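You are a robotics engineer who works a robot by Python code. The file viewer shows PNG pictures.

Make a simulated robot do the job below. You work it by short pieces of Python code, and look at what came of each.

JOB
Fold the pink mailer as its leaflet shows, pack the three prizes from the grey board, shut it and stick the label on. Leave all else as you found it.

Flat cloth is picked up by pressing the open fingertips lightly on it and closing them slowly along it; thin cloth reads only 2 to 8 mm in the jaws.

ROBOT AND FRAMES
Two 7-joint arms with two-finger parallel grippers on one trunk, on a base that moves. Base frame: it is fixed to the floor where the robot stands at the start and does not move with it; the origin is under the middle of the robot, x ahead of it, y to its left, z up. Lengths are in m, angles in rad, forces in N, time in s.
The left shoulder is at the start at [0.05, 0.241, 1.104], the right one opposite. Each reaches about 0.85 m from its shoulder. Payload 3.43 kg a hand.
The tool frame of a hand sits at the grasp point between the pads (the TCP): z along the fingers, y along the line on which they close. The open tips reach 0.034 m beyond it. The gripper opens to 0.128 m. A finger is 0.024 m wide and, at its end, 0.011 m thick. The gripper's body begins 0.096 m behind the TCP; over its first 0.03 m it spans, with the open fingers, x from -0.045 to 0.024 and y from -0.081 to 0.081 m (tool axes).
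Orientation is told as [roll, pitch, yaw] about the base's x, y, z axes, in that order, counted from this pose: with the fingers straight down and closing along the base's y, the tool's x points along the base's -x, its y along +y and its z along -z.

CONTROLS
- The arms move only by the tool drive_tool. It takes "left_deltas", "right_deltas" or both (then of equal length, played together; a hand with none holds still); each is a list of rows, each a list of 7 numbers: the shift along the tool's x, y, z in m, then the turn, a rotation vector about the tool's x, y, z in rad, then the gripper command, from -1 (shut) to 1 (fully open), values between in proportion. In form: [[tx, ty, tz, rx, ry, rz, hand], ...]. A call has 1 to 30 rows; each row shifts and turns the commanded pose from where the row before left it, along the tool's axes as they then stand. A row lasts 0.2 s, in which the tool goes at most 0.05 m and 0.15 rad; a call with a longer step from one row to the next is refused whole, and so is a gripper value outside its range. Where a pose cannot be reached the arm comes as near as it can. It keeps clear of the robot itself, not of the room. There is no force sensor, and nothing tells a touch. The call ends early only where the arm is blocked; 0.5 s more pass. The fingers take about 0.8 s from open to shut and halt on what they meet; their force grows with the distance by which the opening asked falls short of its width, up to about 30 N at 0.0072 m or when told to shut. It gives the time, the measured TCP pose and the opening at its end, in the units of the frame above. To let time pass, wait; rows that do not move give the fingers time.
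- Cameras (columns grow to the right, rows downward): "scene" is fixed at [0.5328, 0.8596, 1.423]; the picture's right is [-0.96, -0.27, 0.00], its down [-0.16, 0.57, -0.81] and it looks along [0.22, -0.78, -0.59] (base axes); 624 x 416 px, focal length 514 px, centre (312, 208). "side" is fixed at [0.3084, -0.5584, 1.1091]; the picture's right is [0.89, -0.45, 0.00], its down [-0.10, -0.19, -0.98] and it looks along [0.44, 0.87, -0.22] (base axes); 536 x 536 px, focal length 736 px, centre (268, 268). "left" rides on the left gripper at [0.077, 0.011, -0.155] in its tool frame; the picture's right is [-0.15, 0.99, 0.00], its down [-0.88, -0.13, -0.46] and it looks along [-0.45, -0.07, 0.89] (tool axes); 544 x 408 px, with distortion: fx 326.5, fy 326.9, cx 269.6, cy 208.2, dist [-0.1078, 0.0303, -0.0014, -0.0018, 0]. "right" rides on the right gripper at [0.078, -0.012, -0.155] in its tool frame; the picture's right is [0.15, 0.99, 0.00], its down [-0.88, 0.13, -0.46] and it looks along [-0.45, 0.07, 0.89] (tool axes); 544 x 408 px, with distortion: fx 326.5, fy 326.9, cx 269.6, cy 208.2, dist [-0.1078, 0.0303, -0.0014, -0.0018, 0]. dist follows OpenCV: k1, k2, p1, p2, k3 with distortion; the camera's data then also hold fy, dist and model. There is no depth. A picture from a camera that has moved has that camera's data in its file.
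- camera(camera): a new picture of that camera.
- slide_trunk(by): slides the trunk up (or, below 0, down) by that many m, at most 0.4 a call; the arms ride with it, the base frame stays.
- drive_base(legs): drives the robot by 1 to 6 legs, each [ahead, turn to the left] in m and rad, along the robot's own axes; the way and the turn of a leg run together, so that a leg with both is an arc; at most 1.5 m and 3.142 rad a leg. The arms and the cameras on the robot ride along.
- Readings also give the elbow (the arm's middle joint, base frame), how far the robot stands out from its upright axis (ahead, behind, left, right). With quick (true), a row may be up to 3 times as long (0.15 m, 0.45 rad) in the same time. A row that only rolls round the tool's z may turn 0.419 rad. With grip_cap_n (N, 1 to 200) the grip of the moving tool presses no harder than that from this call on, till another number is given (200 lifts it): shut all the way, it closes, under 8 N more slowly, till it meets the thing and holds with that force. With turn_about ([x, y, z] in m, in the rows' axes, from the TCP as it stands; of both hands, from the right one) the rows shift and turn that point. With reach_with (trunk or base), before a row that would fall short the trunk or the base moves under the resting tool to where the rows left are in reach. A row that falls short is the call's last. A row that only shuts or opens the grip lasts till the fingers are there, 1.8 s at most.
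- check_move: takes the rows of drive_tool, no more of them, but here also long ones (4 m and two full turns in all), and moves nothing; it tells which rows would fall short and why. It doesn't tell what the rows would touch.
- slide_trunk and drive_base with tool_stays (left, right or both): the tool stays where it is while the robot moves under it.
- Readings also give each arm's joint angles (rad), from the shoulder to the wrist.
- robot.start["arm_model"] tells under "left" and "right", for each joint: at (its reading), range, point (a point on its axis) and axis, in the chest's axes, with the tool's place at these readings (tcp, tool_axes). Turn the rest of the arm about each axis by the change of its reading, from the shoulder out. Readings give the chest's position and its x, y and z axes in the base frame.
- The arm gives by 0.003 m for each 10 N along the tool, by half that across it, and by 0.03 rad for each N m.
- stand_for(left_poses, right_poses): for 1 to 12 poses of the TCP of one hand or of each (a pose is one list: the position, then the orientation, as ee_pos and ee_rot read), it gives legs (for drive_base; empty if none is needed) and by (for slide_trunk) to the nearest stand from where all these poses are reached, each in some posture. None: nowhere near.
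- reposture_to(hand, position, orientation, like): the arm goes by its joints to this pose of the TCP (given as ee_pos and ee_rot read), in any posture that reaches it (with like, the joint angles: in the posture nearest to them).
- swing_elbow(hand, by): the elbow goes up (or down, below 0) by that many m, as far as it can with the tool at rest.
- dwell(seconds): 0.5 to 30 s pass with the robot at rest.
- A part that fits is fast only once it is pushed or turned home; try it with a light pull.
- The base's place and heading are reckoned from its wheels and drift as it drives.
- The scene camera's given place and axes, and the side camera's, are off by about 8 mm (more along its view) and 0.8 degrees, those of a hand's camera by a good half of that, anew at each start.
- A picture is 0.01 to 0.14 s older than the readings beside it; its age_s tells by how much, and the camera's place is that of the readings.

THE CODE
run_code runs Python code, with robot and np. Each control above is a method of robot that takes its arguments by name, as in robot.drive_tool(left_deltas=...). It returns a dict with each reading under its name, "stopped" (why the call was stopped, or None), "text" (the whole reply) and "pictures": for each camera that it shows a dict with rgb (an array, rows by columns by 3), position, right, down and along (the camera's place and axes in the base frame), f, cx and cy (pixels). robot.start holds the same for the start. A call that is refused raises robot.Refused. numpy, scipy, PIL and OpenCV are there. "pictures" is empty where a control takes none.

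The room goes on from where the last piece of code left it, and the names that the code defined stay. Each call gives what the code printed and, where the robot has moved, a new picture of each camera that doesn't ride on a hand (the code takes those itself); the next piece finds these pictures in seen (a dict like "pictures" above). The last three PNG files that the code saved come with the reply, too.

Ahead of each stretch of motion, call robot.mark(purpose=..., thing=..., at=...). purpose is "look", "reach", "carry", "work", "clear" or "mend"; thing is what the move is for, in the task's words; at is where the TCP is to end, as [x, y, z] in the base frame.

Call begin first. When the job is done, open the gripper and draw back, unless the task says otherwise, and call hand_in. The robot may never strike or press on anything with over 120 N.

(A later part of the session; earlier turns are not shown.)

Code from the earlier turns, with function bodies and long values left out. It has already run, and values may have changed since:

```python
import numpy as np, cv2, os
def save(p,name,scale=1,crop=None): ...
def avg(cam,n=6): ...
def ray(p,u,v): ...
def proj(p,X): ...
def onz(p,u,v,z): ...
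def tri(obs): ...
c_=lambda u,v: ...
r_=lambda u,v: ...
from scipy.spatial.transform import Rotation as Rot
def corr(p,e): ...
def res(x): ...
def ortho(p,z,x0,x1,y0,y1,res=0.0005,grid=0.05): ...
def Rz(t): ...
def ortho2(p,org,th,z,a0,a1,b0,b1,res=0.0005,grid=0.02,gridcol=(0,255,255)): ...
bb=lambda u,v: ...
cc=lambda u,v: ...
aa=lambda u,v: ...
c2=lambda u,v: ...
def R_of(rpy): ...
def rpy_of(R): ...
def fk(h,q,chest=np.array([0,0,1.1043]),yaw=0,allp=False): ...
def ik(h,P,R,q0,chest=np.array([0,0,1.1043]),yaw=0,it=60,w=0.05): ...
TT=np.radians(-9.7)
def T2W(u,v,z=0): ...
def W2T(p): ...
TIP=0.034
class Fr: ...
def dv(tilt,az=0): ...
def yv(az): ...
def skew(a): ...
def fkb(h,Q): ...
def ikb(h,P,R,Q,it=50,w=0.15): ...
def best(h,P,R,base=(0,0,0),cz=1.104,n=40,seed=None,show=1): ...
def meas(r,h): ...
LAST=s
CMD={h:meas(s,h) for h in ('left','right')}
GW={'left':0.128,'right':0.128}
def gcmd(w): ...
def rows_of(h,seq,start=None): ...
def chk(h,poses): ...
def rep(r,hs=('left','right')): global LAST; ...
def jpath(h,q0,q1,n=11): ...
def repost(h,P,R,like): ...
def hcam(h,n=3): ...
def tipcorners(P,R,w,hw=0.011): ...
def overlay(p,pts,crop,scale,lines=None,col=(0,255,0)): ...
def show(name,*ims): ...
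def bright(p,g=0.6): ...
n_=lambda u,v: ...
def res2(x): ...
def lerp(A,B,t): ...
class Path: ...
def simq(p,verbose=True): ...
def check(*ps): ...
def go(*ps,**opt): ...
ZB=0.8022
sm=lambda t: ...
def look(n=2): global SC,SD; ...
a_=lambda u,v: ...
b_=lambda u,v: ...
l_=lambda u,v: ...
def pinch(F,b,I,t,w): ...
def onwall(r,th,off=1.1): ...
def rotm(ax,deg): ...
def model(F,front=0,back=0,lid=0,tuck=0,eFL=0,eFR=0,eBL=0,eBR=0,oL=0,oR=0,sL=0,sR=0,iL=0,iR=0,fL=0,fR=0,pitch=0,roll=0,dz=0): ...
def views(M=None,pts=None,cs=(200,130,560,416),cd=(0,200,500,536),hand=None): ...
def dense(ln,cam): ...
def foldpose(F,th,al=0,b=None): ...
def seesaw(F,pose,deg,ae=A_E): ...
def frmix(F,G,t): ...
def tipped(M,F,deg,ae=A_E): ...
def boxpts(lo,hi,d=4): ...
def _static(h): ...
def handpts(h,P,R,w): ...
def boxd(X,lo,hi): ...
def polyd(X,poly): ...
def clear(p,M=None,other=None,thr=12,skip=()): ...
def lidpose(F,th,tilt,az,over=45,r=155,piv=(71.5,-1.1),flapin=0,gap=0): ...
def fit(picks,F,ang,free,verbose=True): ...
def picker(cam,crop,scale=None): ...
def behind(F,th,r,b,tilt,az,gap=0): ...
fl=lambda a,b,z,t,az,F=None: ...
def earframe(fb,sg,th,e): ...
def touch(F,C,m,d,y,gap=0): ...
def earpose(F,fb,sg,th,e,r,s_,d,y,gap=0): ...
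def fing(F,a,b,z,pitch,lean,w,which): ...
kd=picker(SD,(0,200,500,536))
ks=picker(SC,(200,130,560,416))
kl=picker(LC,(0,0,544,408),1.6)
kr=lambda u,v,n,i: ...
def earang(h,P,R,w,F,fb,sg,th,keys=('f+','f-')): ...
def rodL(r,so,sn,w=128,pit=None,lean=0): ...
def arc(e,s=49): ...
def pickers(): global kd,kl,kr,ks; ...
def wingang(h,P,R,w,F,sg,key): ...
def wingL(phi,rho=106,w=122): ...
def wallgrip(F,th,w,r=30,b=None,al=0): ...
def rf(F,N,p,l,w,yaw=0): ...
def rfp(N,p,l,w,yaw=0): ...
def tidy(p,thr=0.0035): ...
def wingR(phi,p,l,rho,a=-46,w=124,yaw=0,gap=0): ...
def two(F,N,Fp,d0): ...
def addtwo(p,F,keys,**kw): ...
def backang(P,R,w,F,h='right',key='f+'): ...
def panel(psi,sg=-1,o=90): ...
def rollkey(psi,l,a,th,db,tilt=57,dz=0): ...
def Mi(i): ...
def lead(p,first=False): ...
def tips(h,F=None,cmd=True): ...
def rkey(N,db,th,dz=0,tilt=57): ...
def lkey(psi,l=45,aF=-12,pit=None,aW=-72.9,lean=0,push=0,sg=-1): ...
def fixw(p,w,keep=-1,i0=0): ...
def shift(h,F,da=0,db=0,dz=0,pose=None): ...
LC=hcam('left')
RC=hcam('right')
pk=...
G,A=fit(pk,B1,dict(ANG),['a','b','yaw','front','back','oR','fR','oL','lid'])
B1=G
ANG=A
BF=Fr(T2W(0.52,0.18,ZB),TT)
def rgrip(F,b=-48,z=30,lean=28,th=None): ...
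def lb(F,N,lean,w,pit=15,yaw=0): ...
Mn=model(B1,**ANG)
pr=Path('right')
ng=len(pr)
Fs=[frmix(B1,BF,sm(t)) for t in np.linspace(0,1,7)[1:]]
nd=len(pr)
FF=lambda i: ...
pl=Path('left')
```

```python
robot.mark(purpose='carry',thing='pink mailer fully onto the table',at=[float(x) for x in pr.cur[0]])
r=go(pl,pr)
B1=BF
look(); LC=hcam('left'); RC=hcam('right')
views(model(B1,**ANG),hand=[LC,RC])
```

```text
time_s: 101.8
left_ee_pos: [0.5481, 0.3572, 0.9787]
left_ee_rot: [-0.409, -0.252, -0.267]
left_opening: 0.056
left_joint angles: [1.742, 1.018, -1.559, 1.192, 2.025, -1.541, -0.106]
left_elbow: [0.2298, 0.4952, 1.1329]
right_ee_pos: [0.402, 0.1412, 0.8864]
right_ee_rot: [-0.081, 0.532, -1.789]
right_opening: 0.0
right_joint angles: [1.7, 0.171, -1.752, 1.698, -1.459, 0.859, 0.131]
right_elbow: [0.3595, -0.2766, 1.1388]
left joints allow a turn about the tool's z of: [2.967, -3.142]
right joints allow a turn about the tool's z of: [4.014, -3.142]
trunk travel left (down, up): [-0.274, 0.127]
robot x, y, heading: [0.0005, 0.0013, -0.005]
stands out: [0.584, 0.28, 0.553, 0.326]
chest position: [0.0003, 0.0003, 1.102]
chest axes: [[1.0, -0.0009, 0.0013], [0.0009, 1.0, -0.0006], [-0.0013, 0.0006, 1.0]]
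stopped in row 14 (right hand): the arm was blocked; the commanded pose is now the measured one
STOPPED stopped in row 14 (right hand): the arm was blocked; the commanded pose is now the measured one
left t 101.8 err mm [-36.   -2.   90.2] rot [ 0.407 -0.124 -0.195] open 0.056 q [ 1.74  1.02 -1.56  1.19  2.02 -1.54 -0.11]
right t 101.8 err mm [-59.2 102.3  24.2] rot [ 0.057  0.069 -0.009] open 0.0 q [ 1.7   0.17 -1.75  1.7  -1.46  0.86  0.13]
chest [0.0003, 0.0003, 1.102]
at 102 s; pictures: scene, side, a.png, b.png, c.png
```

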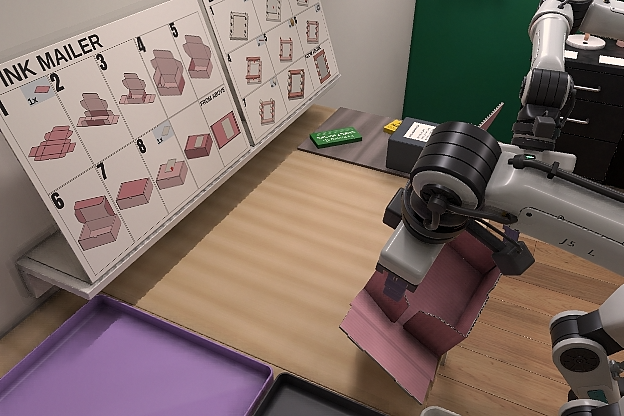

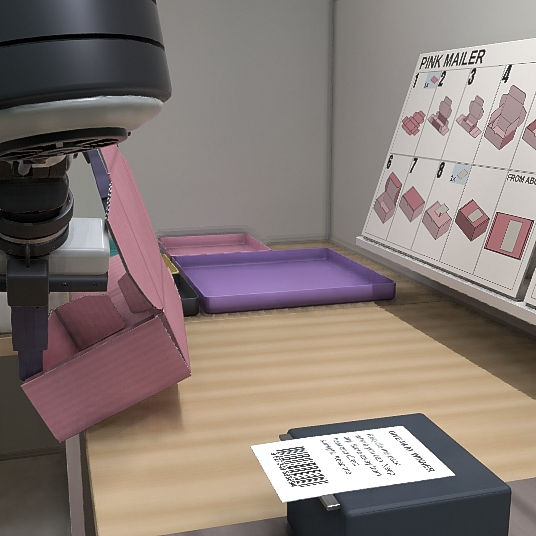

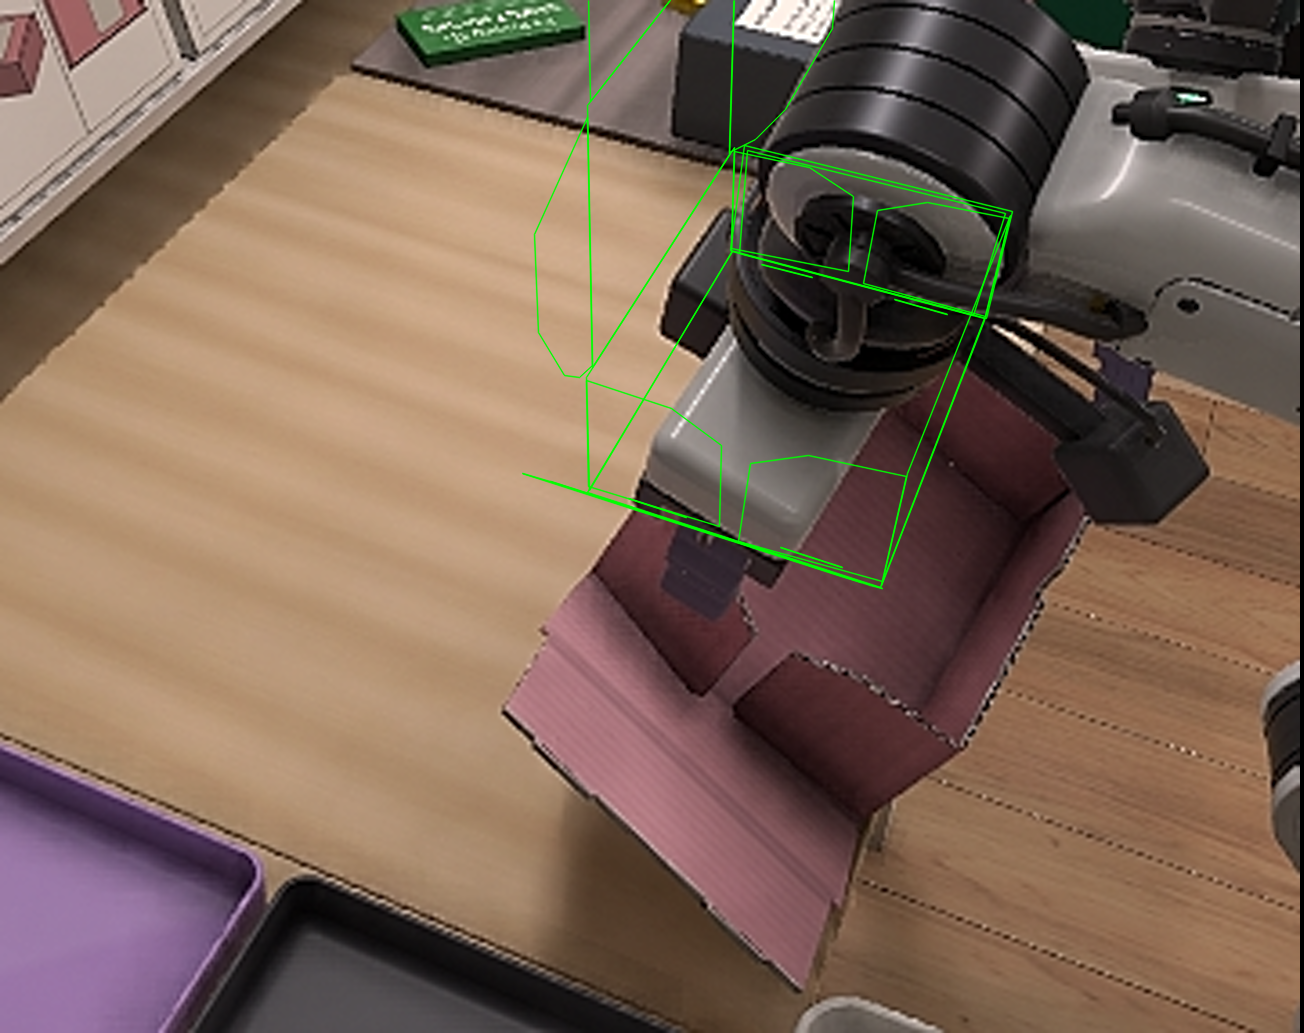

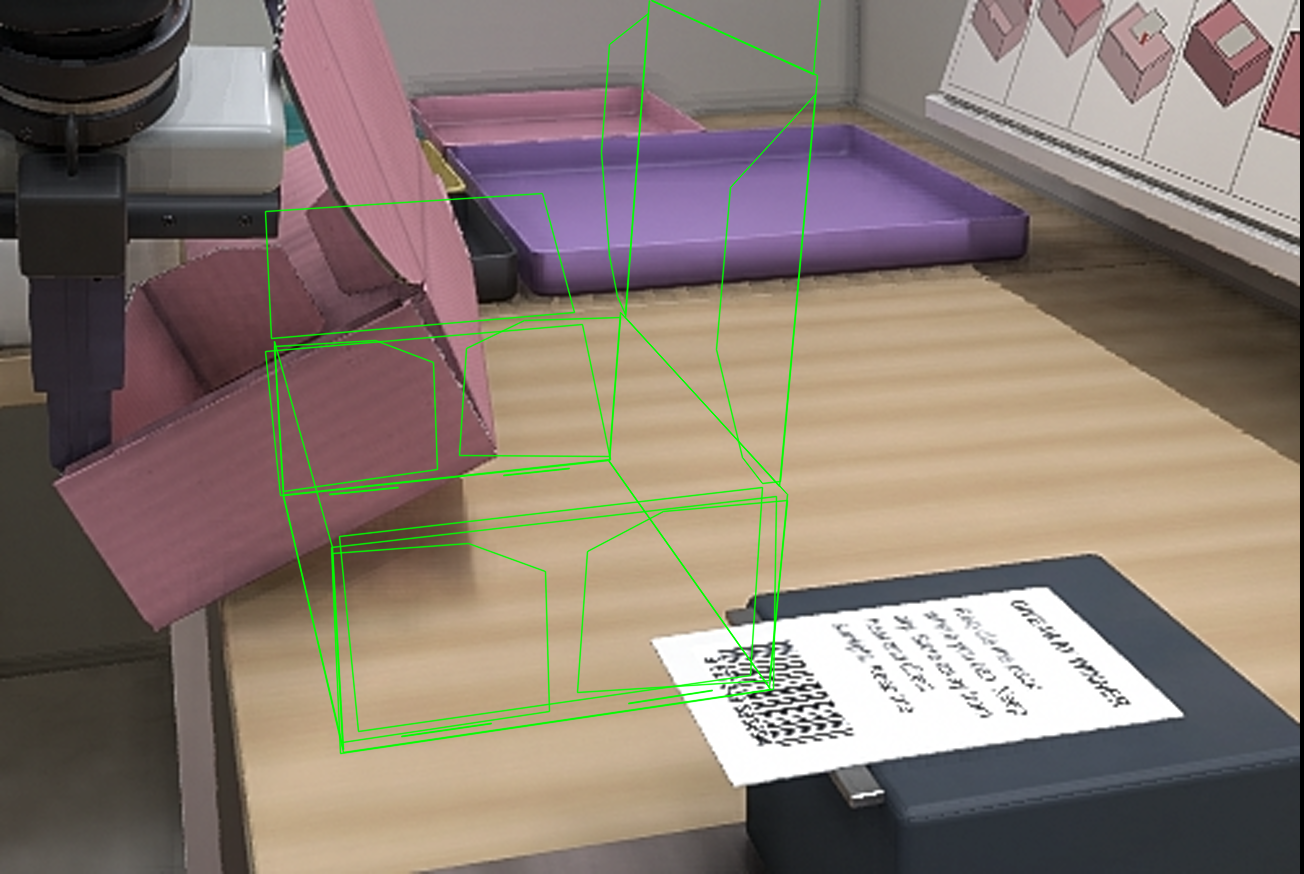

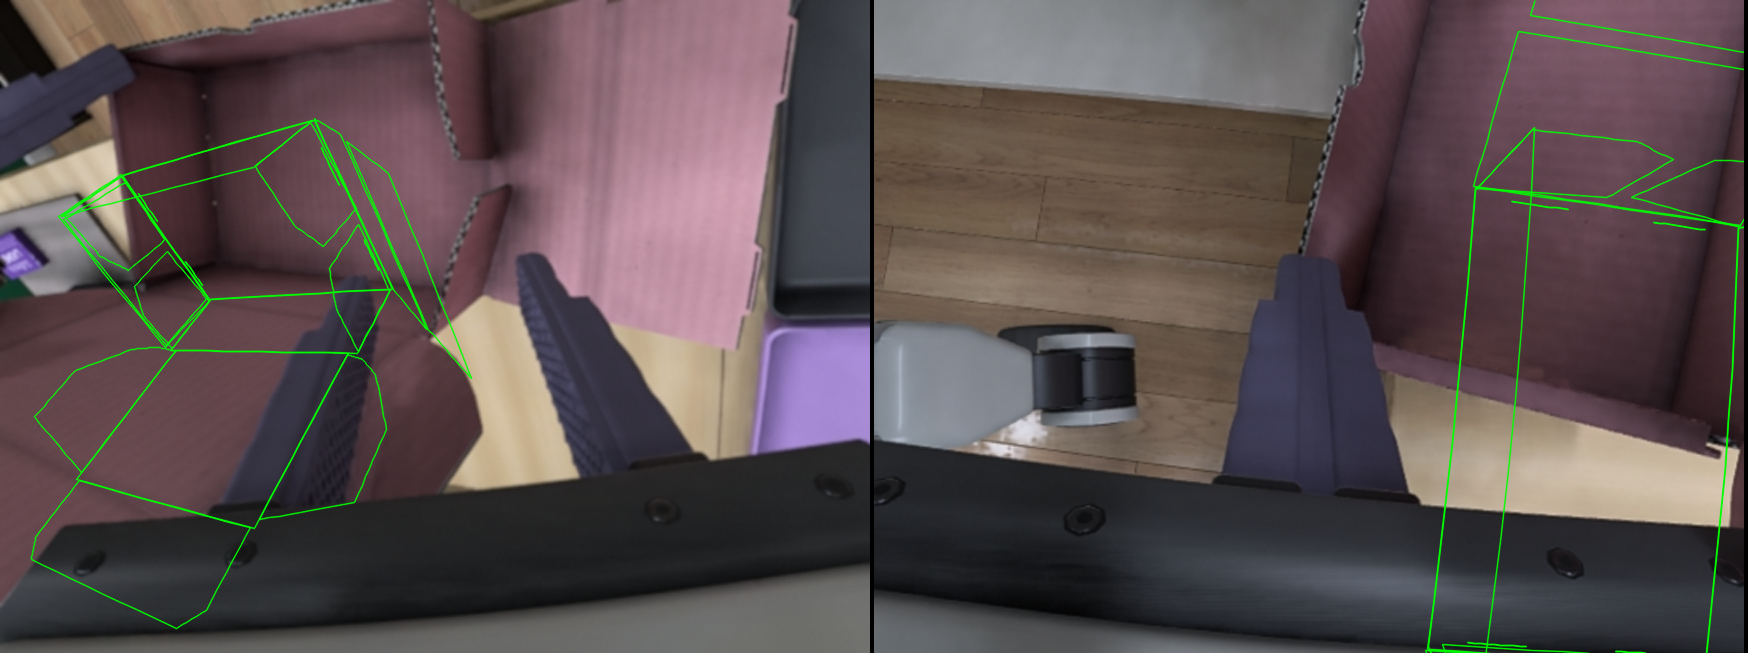

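```python
for h in ('left','right'): CMD[h]=meas(LAST,h)
GW['left']=0.056; GW['right']=0.0
Bold=G
pickers()
pk=[kd(53,483,'oR',3),kd(157,630,'oR',0),kd(497,456,'oR',1),kd(415,303,'oR',2),kd(143,288,'front',2),kd(423,288,'back',3),
    ks(503,711,'iL',2),ks(801,992,'iL',3),ks(540,630,'oL',2),ks(963,748,'front',2),ks(868,815,'front',1),ks(733,707,'eFL',1),ks(701,696,'eBL',1),ks(594,571,'back',1),
    kl(739,348,'iL',2),kl(486,296,'back',1),kr(1718,457,'oR',2)]
G,A=fit(pk,Bold,dict(ANG,pitch=27,dz=15,roll=0),['a','b','yaw','front','back','oL','roll','pitch','dz','eFL','eBL'])
print(W2T(G.c),np.degrees(G.th-TT))
M=model(G,**A)
for n in ('floor','front','oR','lid','tuck'): print(n,np.round([W2T(x)*1000-(0,0,800) for x in M[n][:-1]]).tolist())
for h in ('left','right'):
    P,R=CMD[h]; w=GW[h]; print(h,[np.round(W2T(P+TIP*R[:,2]+s*R[:,1]*(w/2+.005))*1000-(0,0,800)) for s in (-1,1)],np.round(Rz(TT).T@R,2).T.tolist())
    p=Path(h); p.wait(1); clear(p,M,thr=20)
views(M,cs=(300,80,600,416),cd=(0,100,330,500),hand=[LC,RC])
```

```text
{'a': 6.7, 'b': 31.8, 'yaw': -6.1, 'front': 90.4, 'back': 84.1, 'oL': 26.3, 'roll': 4.0, 'pitch': 26.3, 'dz': 24.9, 'eFL': 88.7, 'eBL': 76.5} res px [0.8 1.  0.7 2.7 3.3 2.9 0.8 0.4 1.  0.9 4.1 0.9 0.8 1.6 0.4 2.7 1. ]
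[0.4719 0.3052 0.8022] -9.655121823039797
floor [[394.0, 205.0, -13.0], [424.0, 427.0, 2.0], [551.0, 405.0, 65.0], [520.0, 184.0, 51.0]]
front [[394.0, 207.0, -13.0], [424.0, 425.0, 1.0], [394.0, 425.0, 63.0], [364.0, 207.0, 49.0]]
oR [[393.0, 205.0, -13.0], [521.0, 183.0, 51.0], [490.0, 183.0, 114.0], [362.0, 204.0, 49.0]]
lid [[497.0, 192.0, 116.0], [525.0, 395.0, 129.0], [475.0, 394.0, 259.0], [447.0, 191.0, 246.0]]
tuck [[448.0, 194.0, 246.0], [475.0, 390.0, 259.0], [457.0, 390.0, 306.0], [450.0, 376.0, 318.0], [427.0, 208.0, 307.0], [430.0, 194.0, 293.0]]
left [array([480., 400., 161.]), array([493., 460., 136.])] [[-0.96, 0.09, -0.25], [0.19, 0.9, -0.39], [0.19, -0.42, -0.89]]
   left ('body', 'tuck') [(0, 19)]
   left ('f-', 'lid') [(0, 16)]
   left ('f-', 'fL') [(0, 11)]
right [array([366., 224.,  58.]), array([376., 224.,  57.])] [[0.04, 0.86, 0.51], [1.0, -0.01, -0.07], [-0.06, 0.51, -0.86]]
   right ('body', 'lid') [(0, 18)]
   right ('body', 'fR') [(0, -1)]
   right ('wrist', 'fR') [(0, 17)]
   right ('f+', 'front') [(0, 4)]
   right ('f+', 'eFR') [(0, 5)]
   right ('f+', 'oR') [(0, 5)]
   right ('f+', 'iR') [(0, 1)]
   right ('f-', 'front') [(0, 1)]
   right ('f-', 'eFR') [(0, 6)]
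   right ('f-', 'oR') [(0, 7)]
   right ('f-', 'iR') [(0, 2)]
at 102 s; pictures: a.png, b.png, c.png
```

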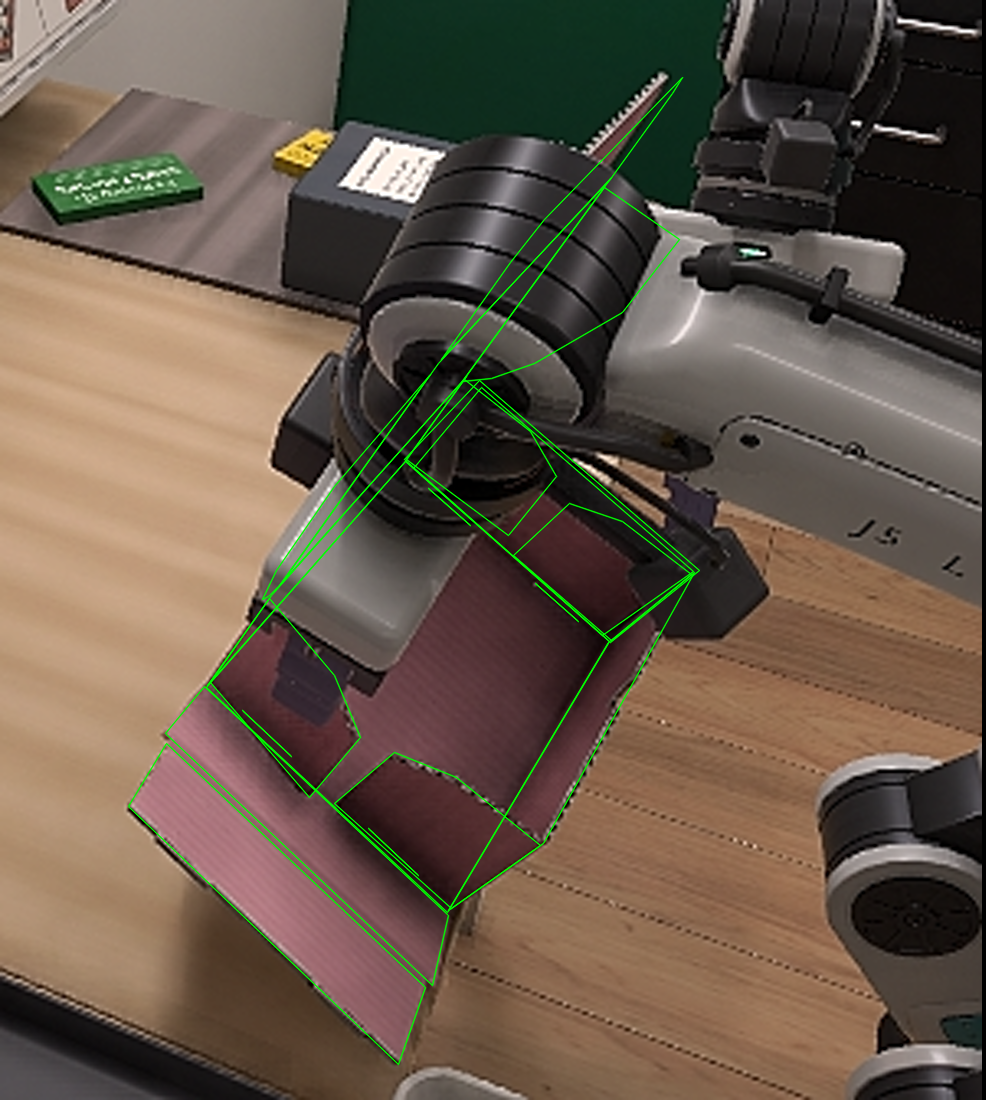

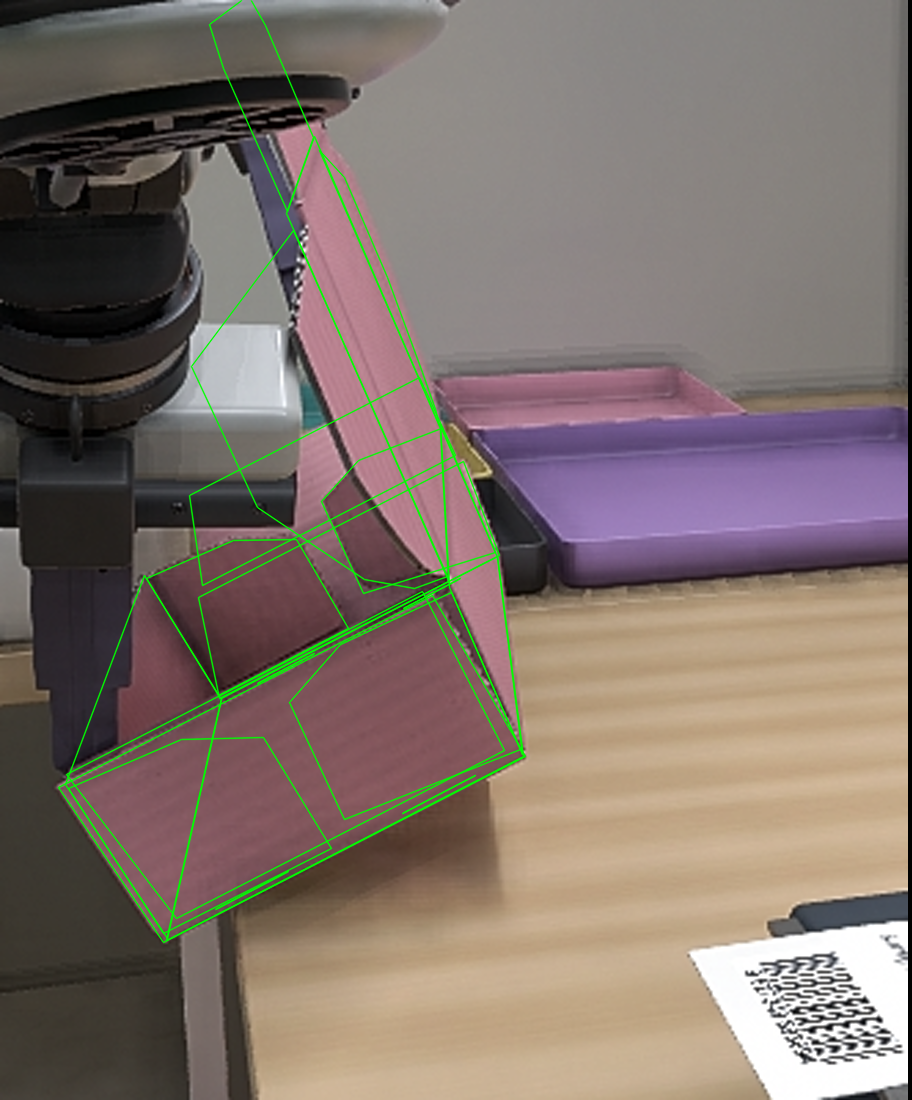

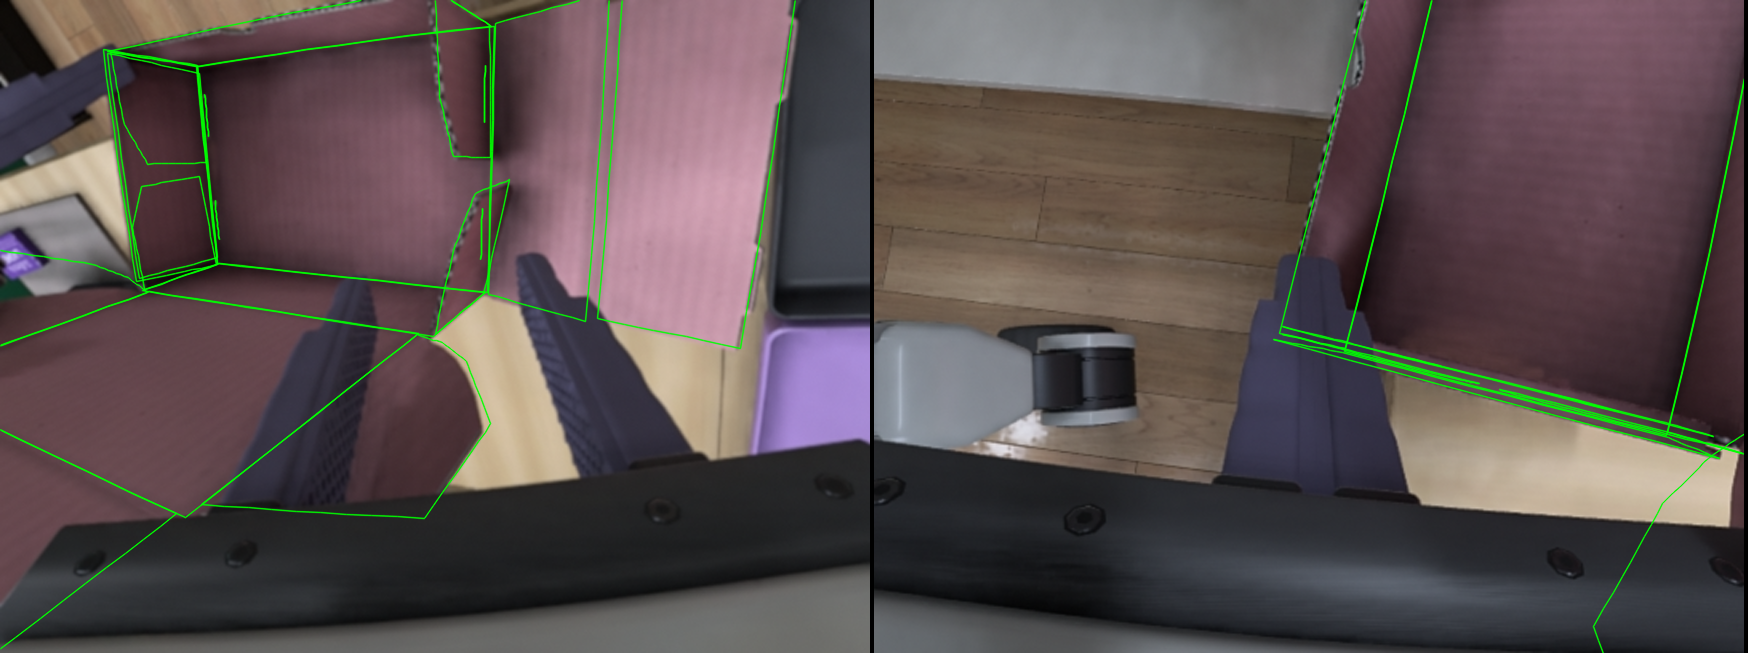

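```python
FT=Fr(T2W(0,0,0.8),TT)
pr=Path('right'); P0,R0_=CMD['right']
for da,db,dz in [(3,0,3),(8,0,7),(14,0,11),(20,0,15),(25,0,21),(27,0,34)]: pr.to(shift('right',FT,da,db,dz,(P0,R0_)),n=1)
robot.mark(purpose='mend',thing='tipped pink mailer back flat on the table',at=[float(x) for x in pr.cur[0]])
r=go(pr)
look(); LC=hcam('left'); RC=hcam('right')
Gt=G; At=A
B1=Fr(T2W(0.4745,0.305,ZB),G.th); ANG.update(oL=35)
views(model(B1,**ANG),hand=[LC,RC])
```

```text
left t 103.7 err mm [ 1.4  0.8 -1.1] rot [0.003 0.    0.001] open 0.056 q [ 1.74  1.02 -1.56  1.19  2.02 -1.54 -0.11]
right t 103.7 err mm [ 0.4 -1.5 -2.6] rot [-0.002 -0.014 -0.003] open 0.0 q [ 1.73  0.18 -1.69  1.62 -1.38  0.94  0.03]
chest [0.0005, 0.0002, 1.1037]
at 104 s; pictures: scene, side, a.png, b.png, c.png
```

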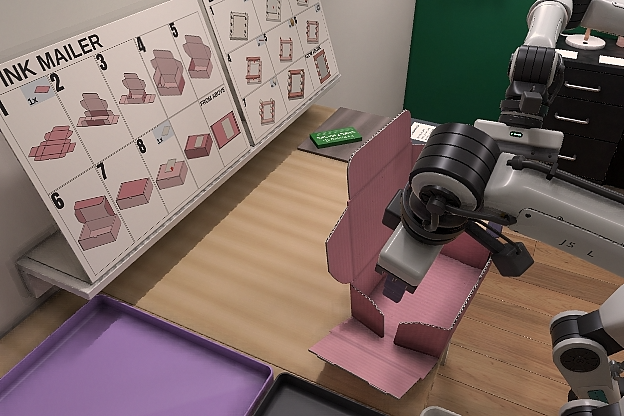

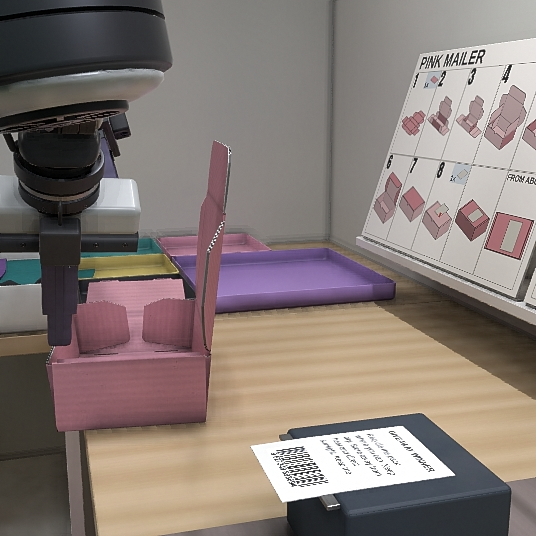

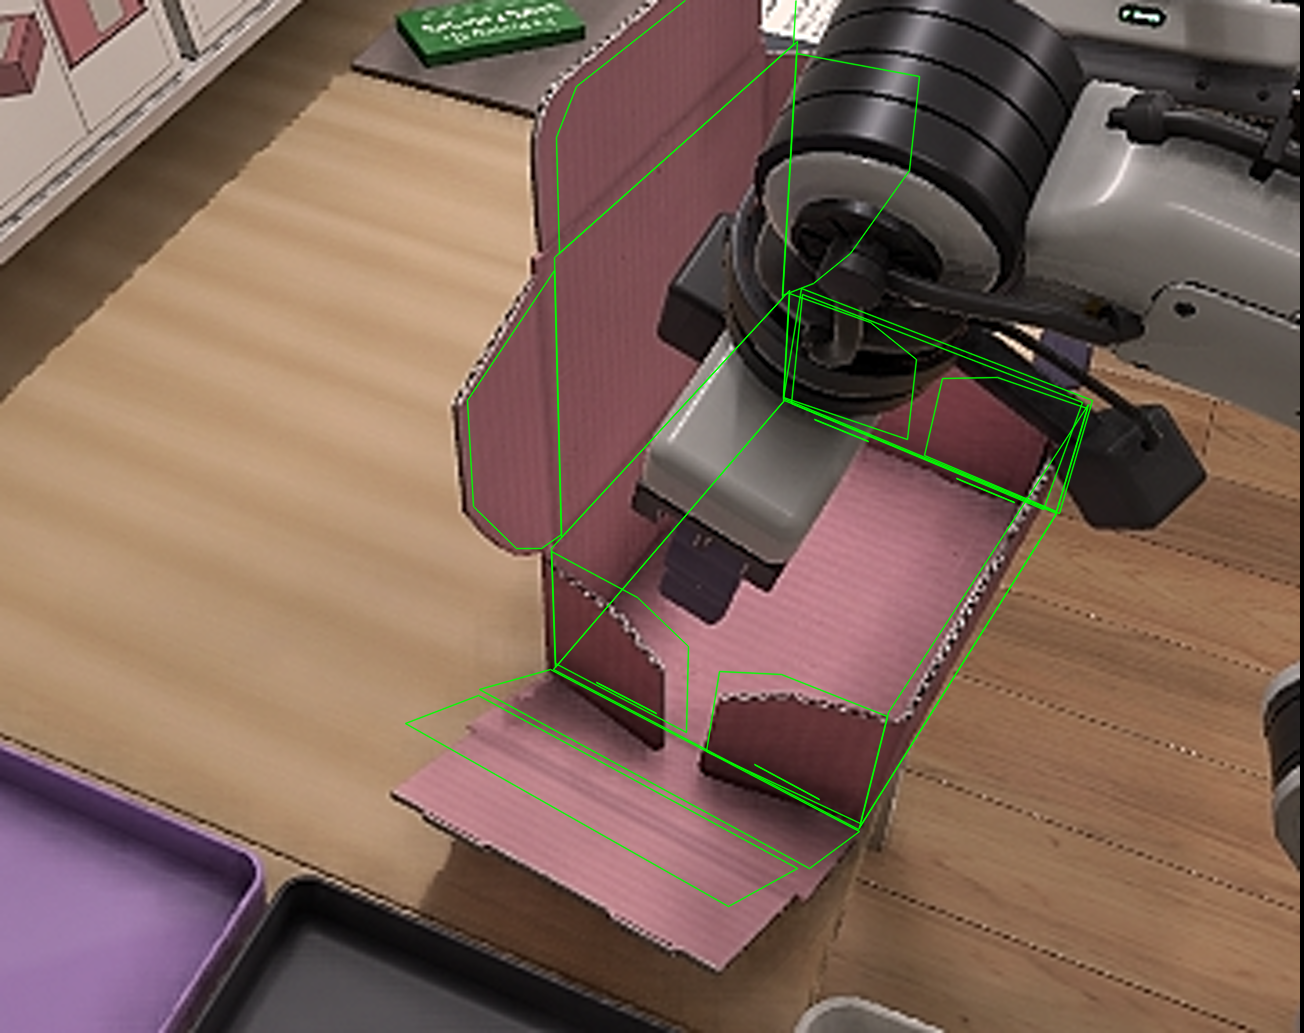

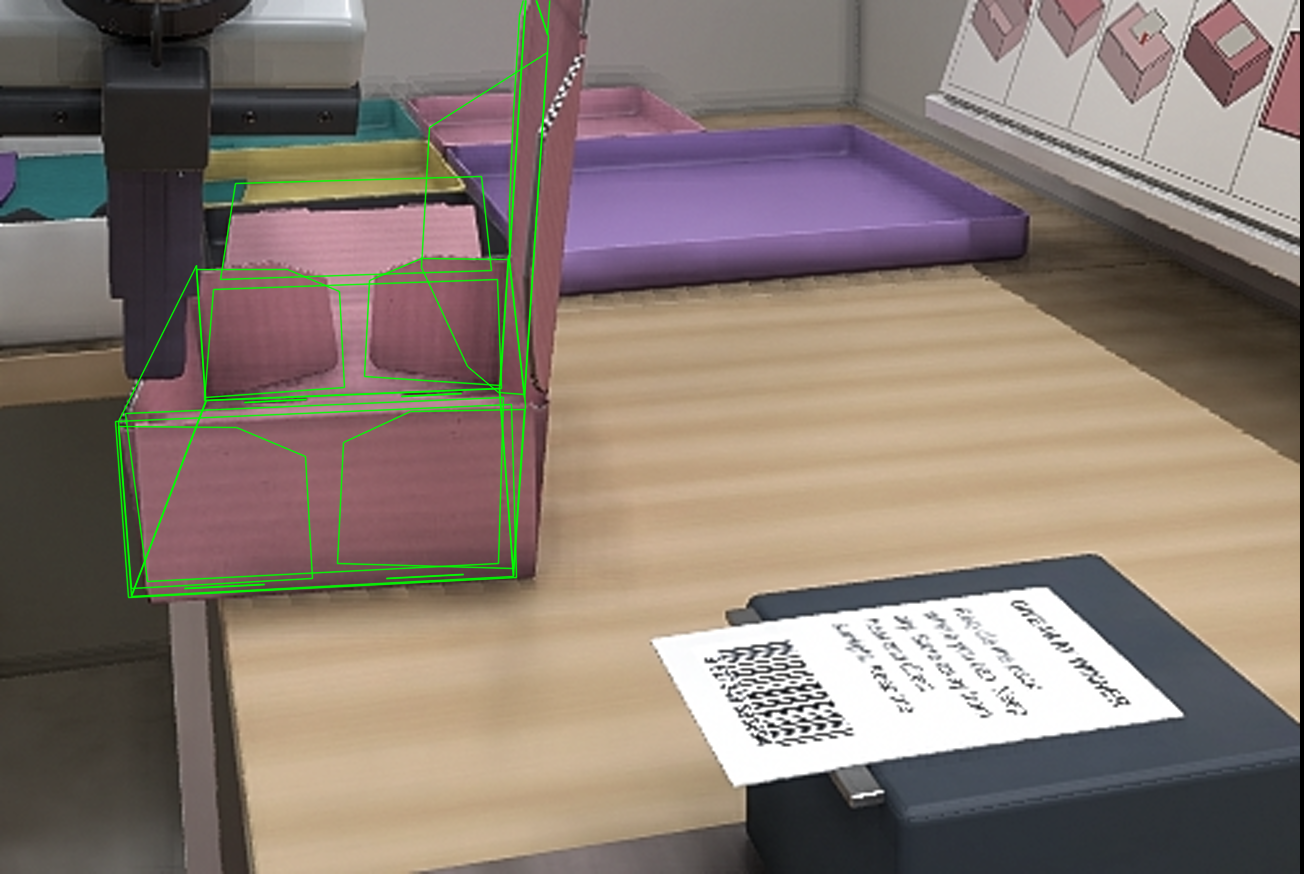

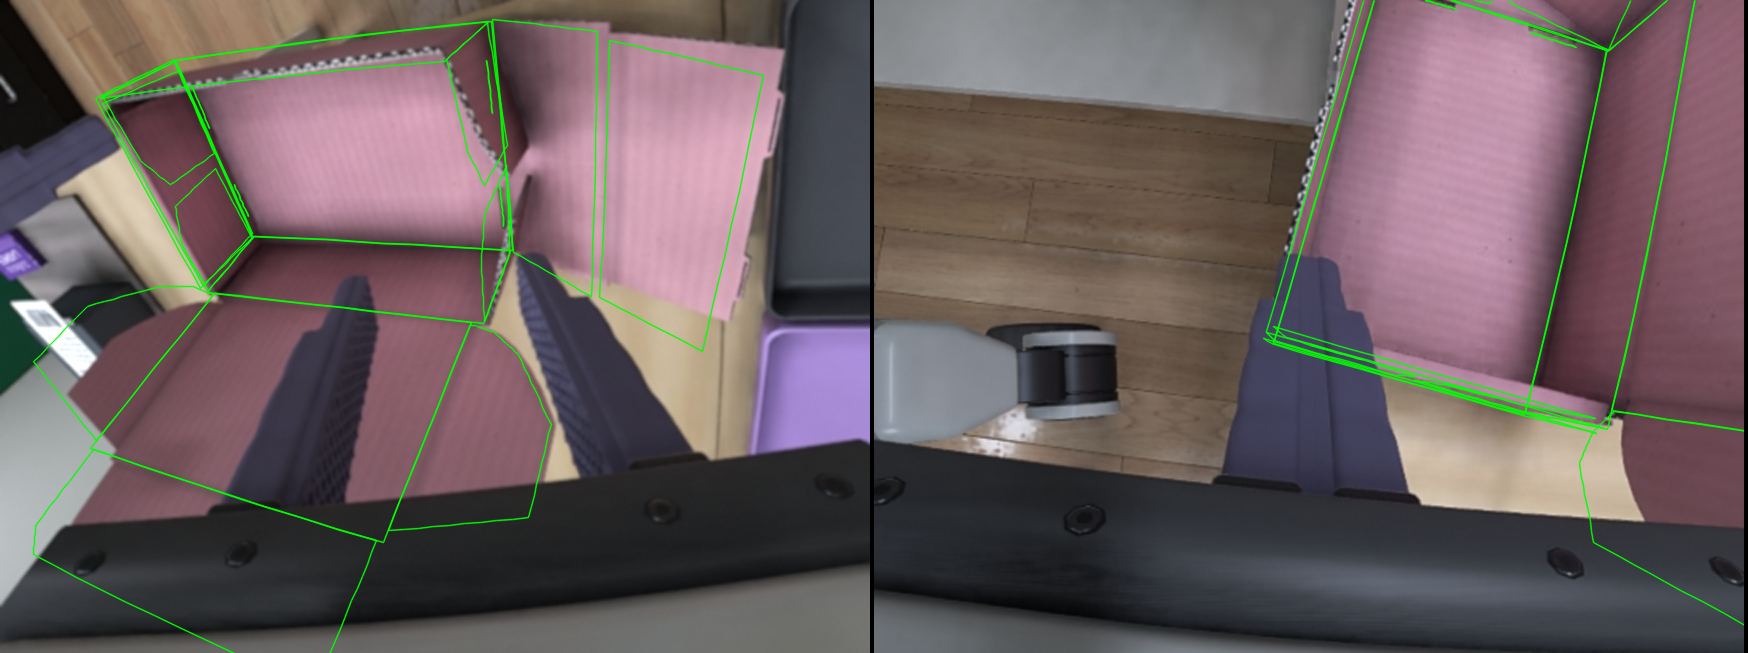

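```python
pickers()
pk=[kd(137,423,'oR',3),kd(150,600,'oR',0),kd(537,577,'oR',1),kd(533,404,'oR',2),kd(125,418,'front',3),kd(549,403,'back',3),kd(474,205,'iL',2),kd(232,208,'iL',3),kd(541,135,'fR',4),kd(584,42,'lid',3),
    ks(391,796,'iL',2),ks(721,969,'iL',3),ks(700,771,'eFL',1),ks(661,751,'eBL',1),ks(905,720,'front',2),ks(543,552,'back',2),ks(534,262,'lid',2),ks(455,406,'fL',4),ks(859,830,'front',1),
    kl(783,50,'iL',3),kl(728,318,'iL',2),kl(609,24,'oL',3),kl(442,48,'front',2),kr(1606,425,'oR',2)]
G,A=fit(pk,B1,dict(ANG,oL=22,eFL=72,eBL=72,fR=22),['a','b','yaw','front','back','oL','eFL','eBL','fR','lid','oR'])
print(W2T(G.c),np.degrees(G.th-TT)); B1=G; ANG=A
M=model(G,**A)
print(tips('left'),tips('right'))
print(np.round([W2T(x)*1000-(0,0,800) for x in M['iL'][:-1]]).tolist())
views(M,hand=[LC,RC])
```

```text
{'a': 4.3, 'b': 0.6, 'yaw': 1.9, 'front': 84.7, 'back': 83.9, 'oL': 26.3, 'eFL': 73.1, 'eBL': 73.1, 'fR': 16.8, 'lid': -0.5, 'oR': 90.8} res px [1.2 1.  1.9 1.9 2.1 0.9 0.6 1.7 0.3 2.7 2.9 1.3 1.1 0.1 1.4 0.4 1.5 1.1 1.9 3.7 4.  1.7 2.2 6.1]
[0.4788 0.3049 0.8022] -7.796427287279029
(array([-11.5,  94.8, 159. ]), array([ -7.3, 155.6, 133.6])) (array([-74.5, -91.6,  89.3]), array([-64.6, -90.3,  88.6]))
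[[435.0, 494.0, 35.0], [572.0, 475.0, 35.0], [577.0, 535.0, 65.0], [446.0, 553.0, 65.0]]
at 104 s; pictures: a.png, b.png, c.png
```

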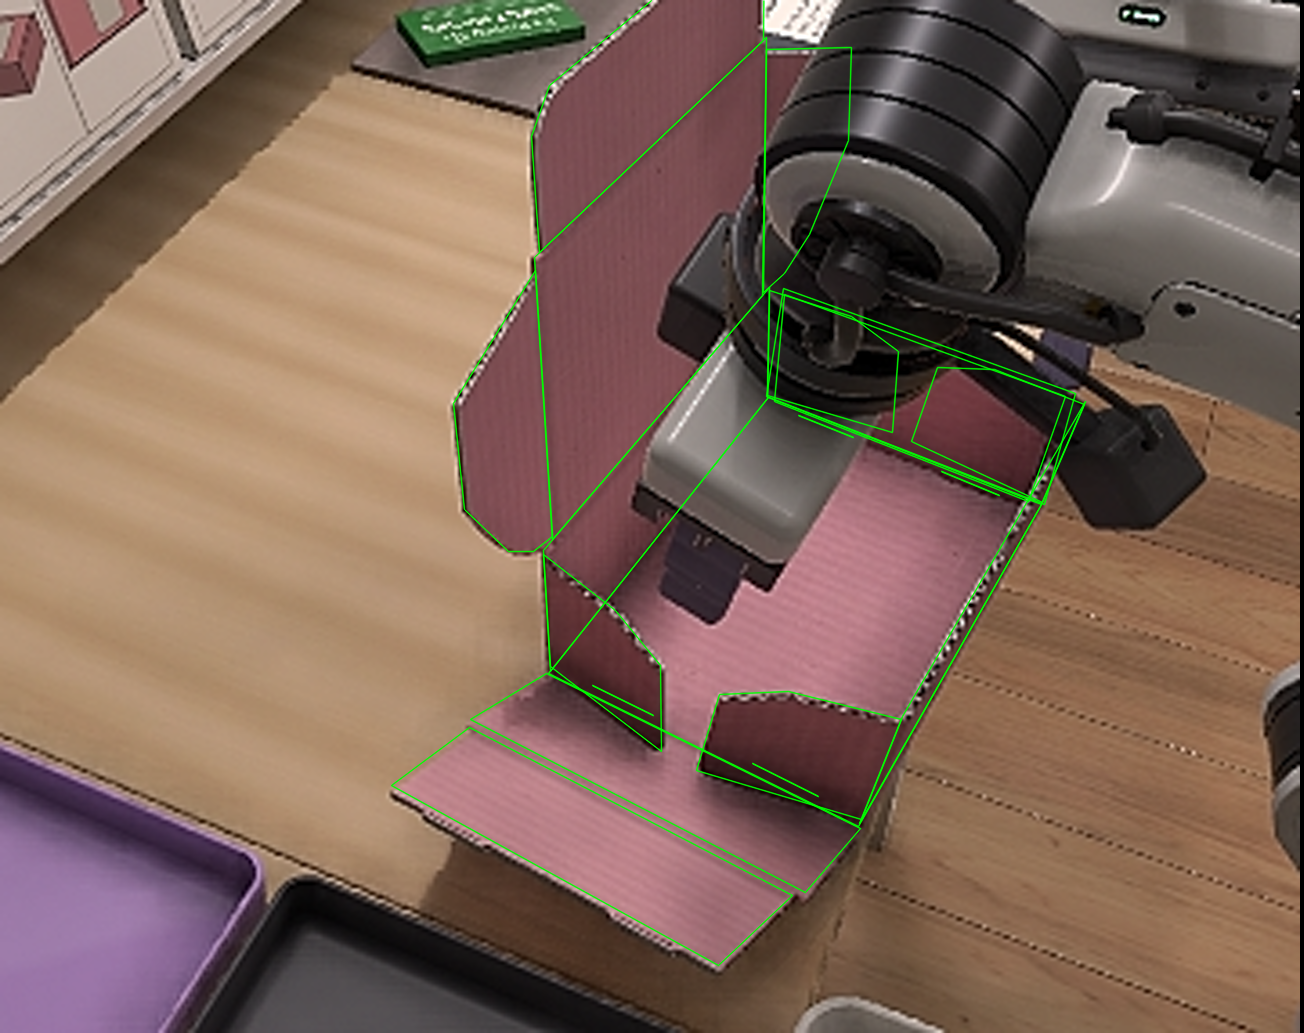

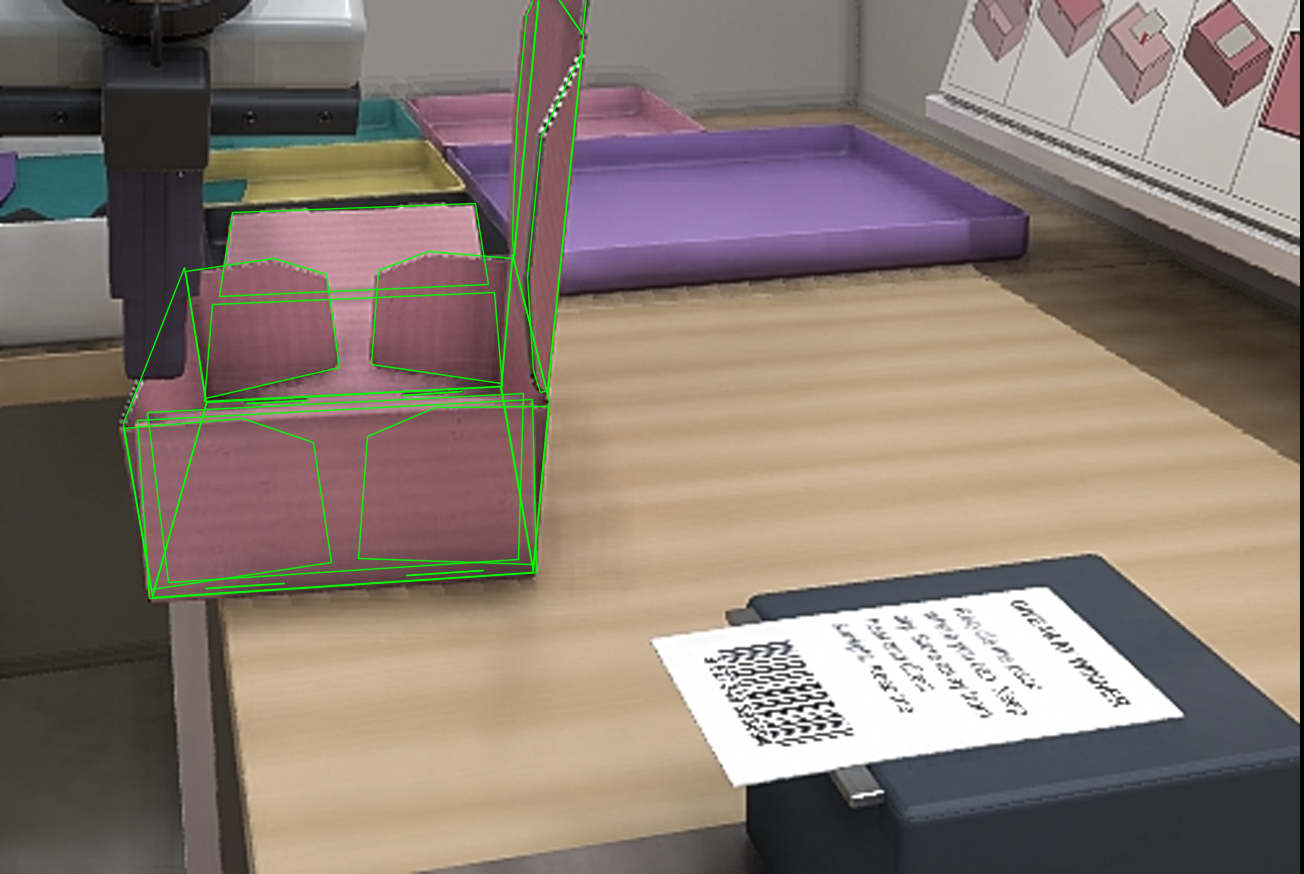

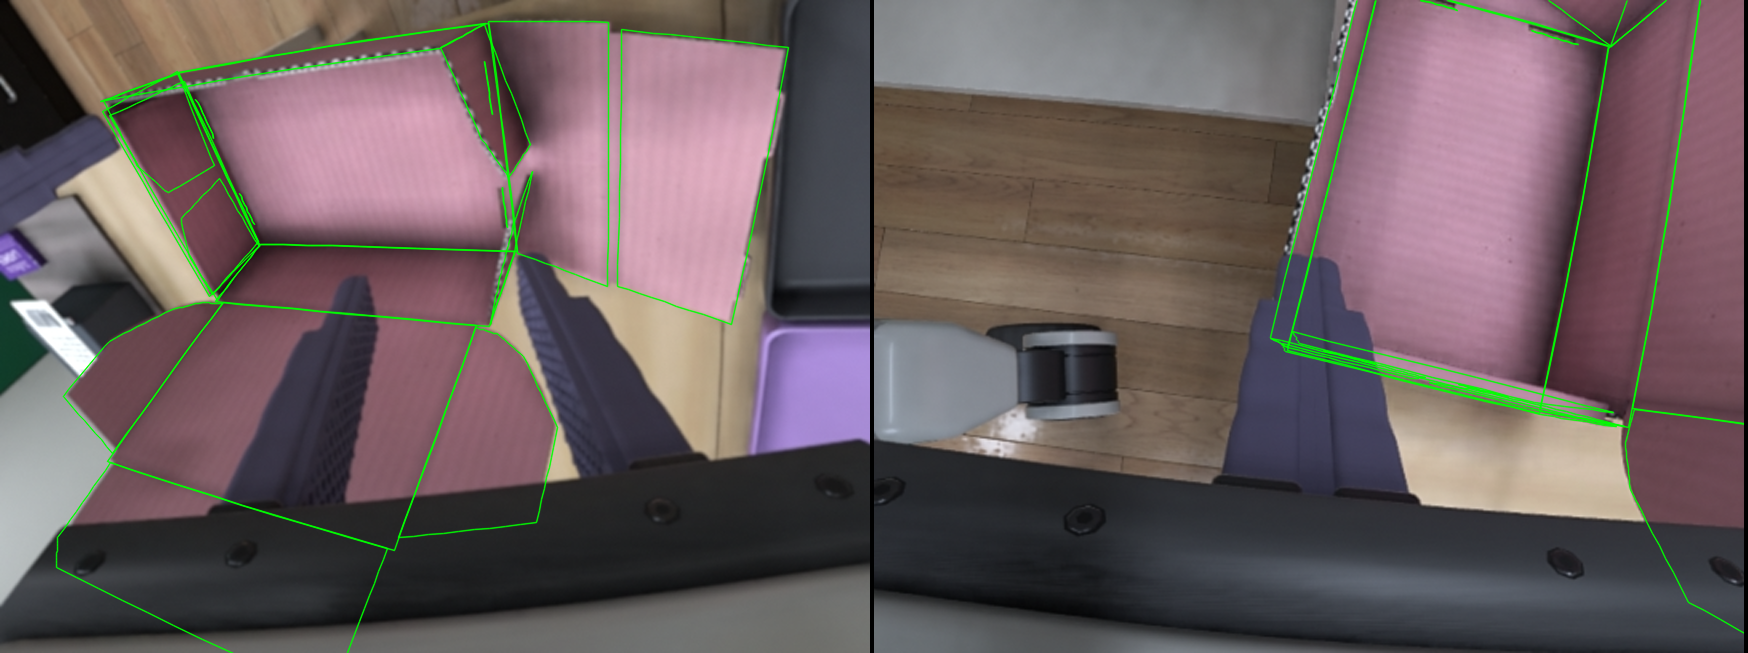

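```python
Mn=model(B1,**ANG)
pr=Path('right')
pr.thru([rgrip(B1,-80,100,28),rgrip(B1,-68,88,28),rgrip(B1,-45,32,28)],[0.03,0.05,0.05],n=6); tidy(pr); lead(pr)
def lo(F,O,lean,w,pit=15):
    "left hand closing along b; O = tip of the outer finger"
    Q=rotm((-1,0,0),lean)@rotm((0,-1,0),pit); d=Q@np.array([0,0,-1.]); y=Q@np.array([0,1.,0])
    return F.tip(*(np.array(O,float)-y*(w/2+5)),d,y)
pl=Path('left')
pl.thru([lo(B1,(-10,156,85),8,56,22),lo(B1,(6,145,32),0,56,25)],n=6)
for i,(P,R,w) in enumerate(pr.seq): print('R',i,np.round(B1.inv(P+TIP*R[:,2]-R[:,1]*(w/2+.005))),np.round(B1.inv(P+TIP*R[:,2]+R[:,1]*(w/2+.005))),round(w*1000,1))
clear(pr,Mn,other=pl,thr=20); clear(pl,Mn,other=False,thr=20); check(pl,pr)
```

```text
R 0 [-89. -88.  93.] [-58. -86.  93.] 21.6
R 1 [-103.  -84.   95.] [-52. -82.  97.] 41.0
R 2 [-110.  -73.   91.] [-50. -73.  96.] 50.0
R 3 [-108.  -62.   71.] [-49. -62.  76.] 50.0
R 4 [-106.  -54.   50.] [-47. -54.  56.] 50.0
R 5 [-104.  -45.   29.] [-45. -45.  35.] 50.0
   right ('f+', 'iR') [(0, 18)]
   right ('f-', 'front') [(0, 19)]
   left ('f+', 'eFL') [(4, 13), (5, 9)]
   left ('f+', 'eBL') [(4, 14), (5, 9)]
   left ('f+', 'oL') [(5, 8)]
left 6 rows; model: worst margin 0.56 err 0.0000 end q [ 1.54  1.14 -1.6   1.75  1.4  -1.1   0.35]
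right 6 rows; model: worst margin 0.36 err 0.0000 end q [ 1.68 -0.04 -1.79  1.55 -1.73  0.92  0.39]
every row is in reach
at 104 s; pictures: scene, side
```

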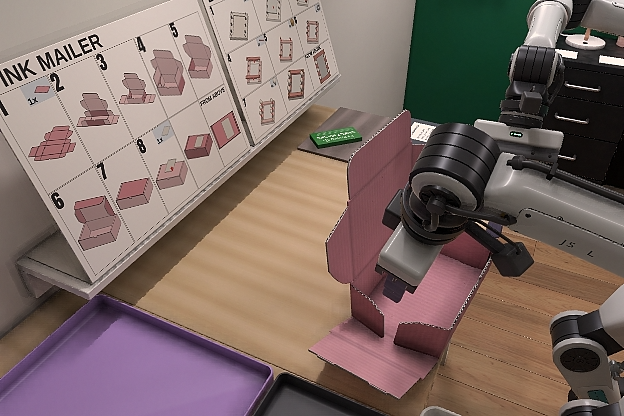

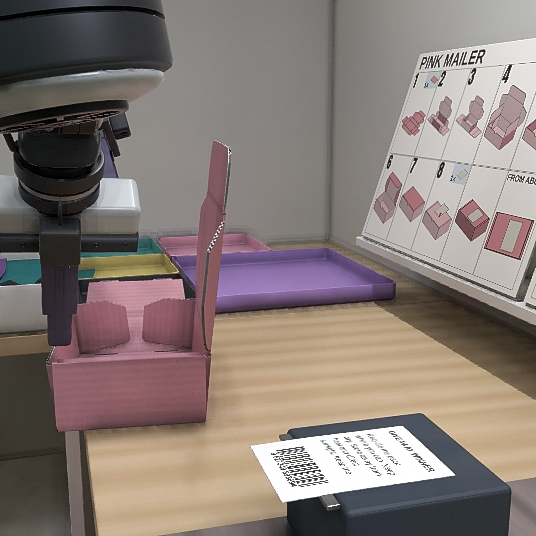

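```python
robot.mark(purpose='mend',thing='front wall and left ears of the pink mailer',at=[float(x) for x in pr.cur[0]])
r=go(pl,pr)
look(); LC=hcam('left'); RC=hcam('right')
views(Mn,hand=[LC,RC])
```

```text
left t 105.3 err mm [-0.2 -0.1 -3.9] rot [ 0.002  0.001 -0.001] open 0.056 q [ 1.61  1.13 -1.72  1.75  1.42 -1.05  0.35]
right t 105.3 err mm [ 2.8  1.  -1.6] rot [-0.001 -0.015 -0.005] open 0.0498 q [ 1.76 -0.07 -1.88  1.55 -1.67  0.83  0.42]
chest [-0.0001, -0.0001, 1.1045]
at 105 s; pictures: scene, side, a.png, b.png, c.png
```

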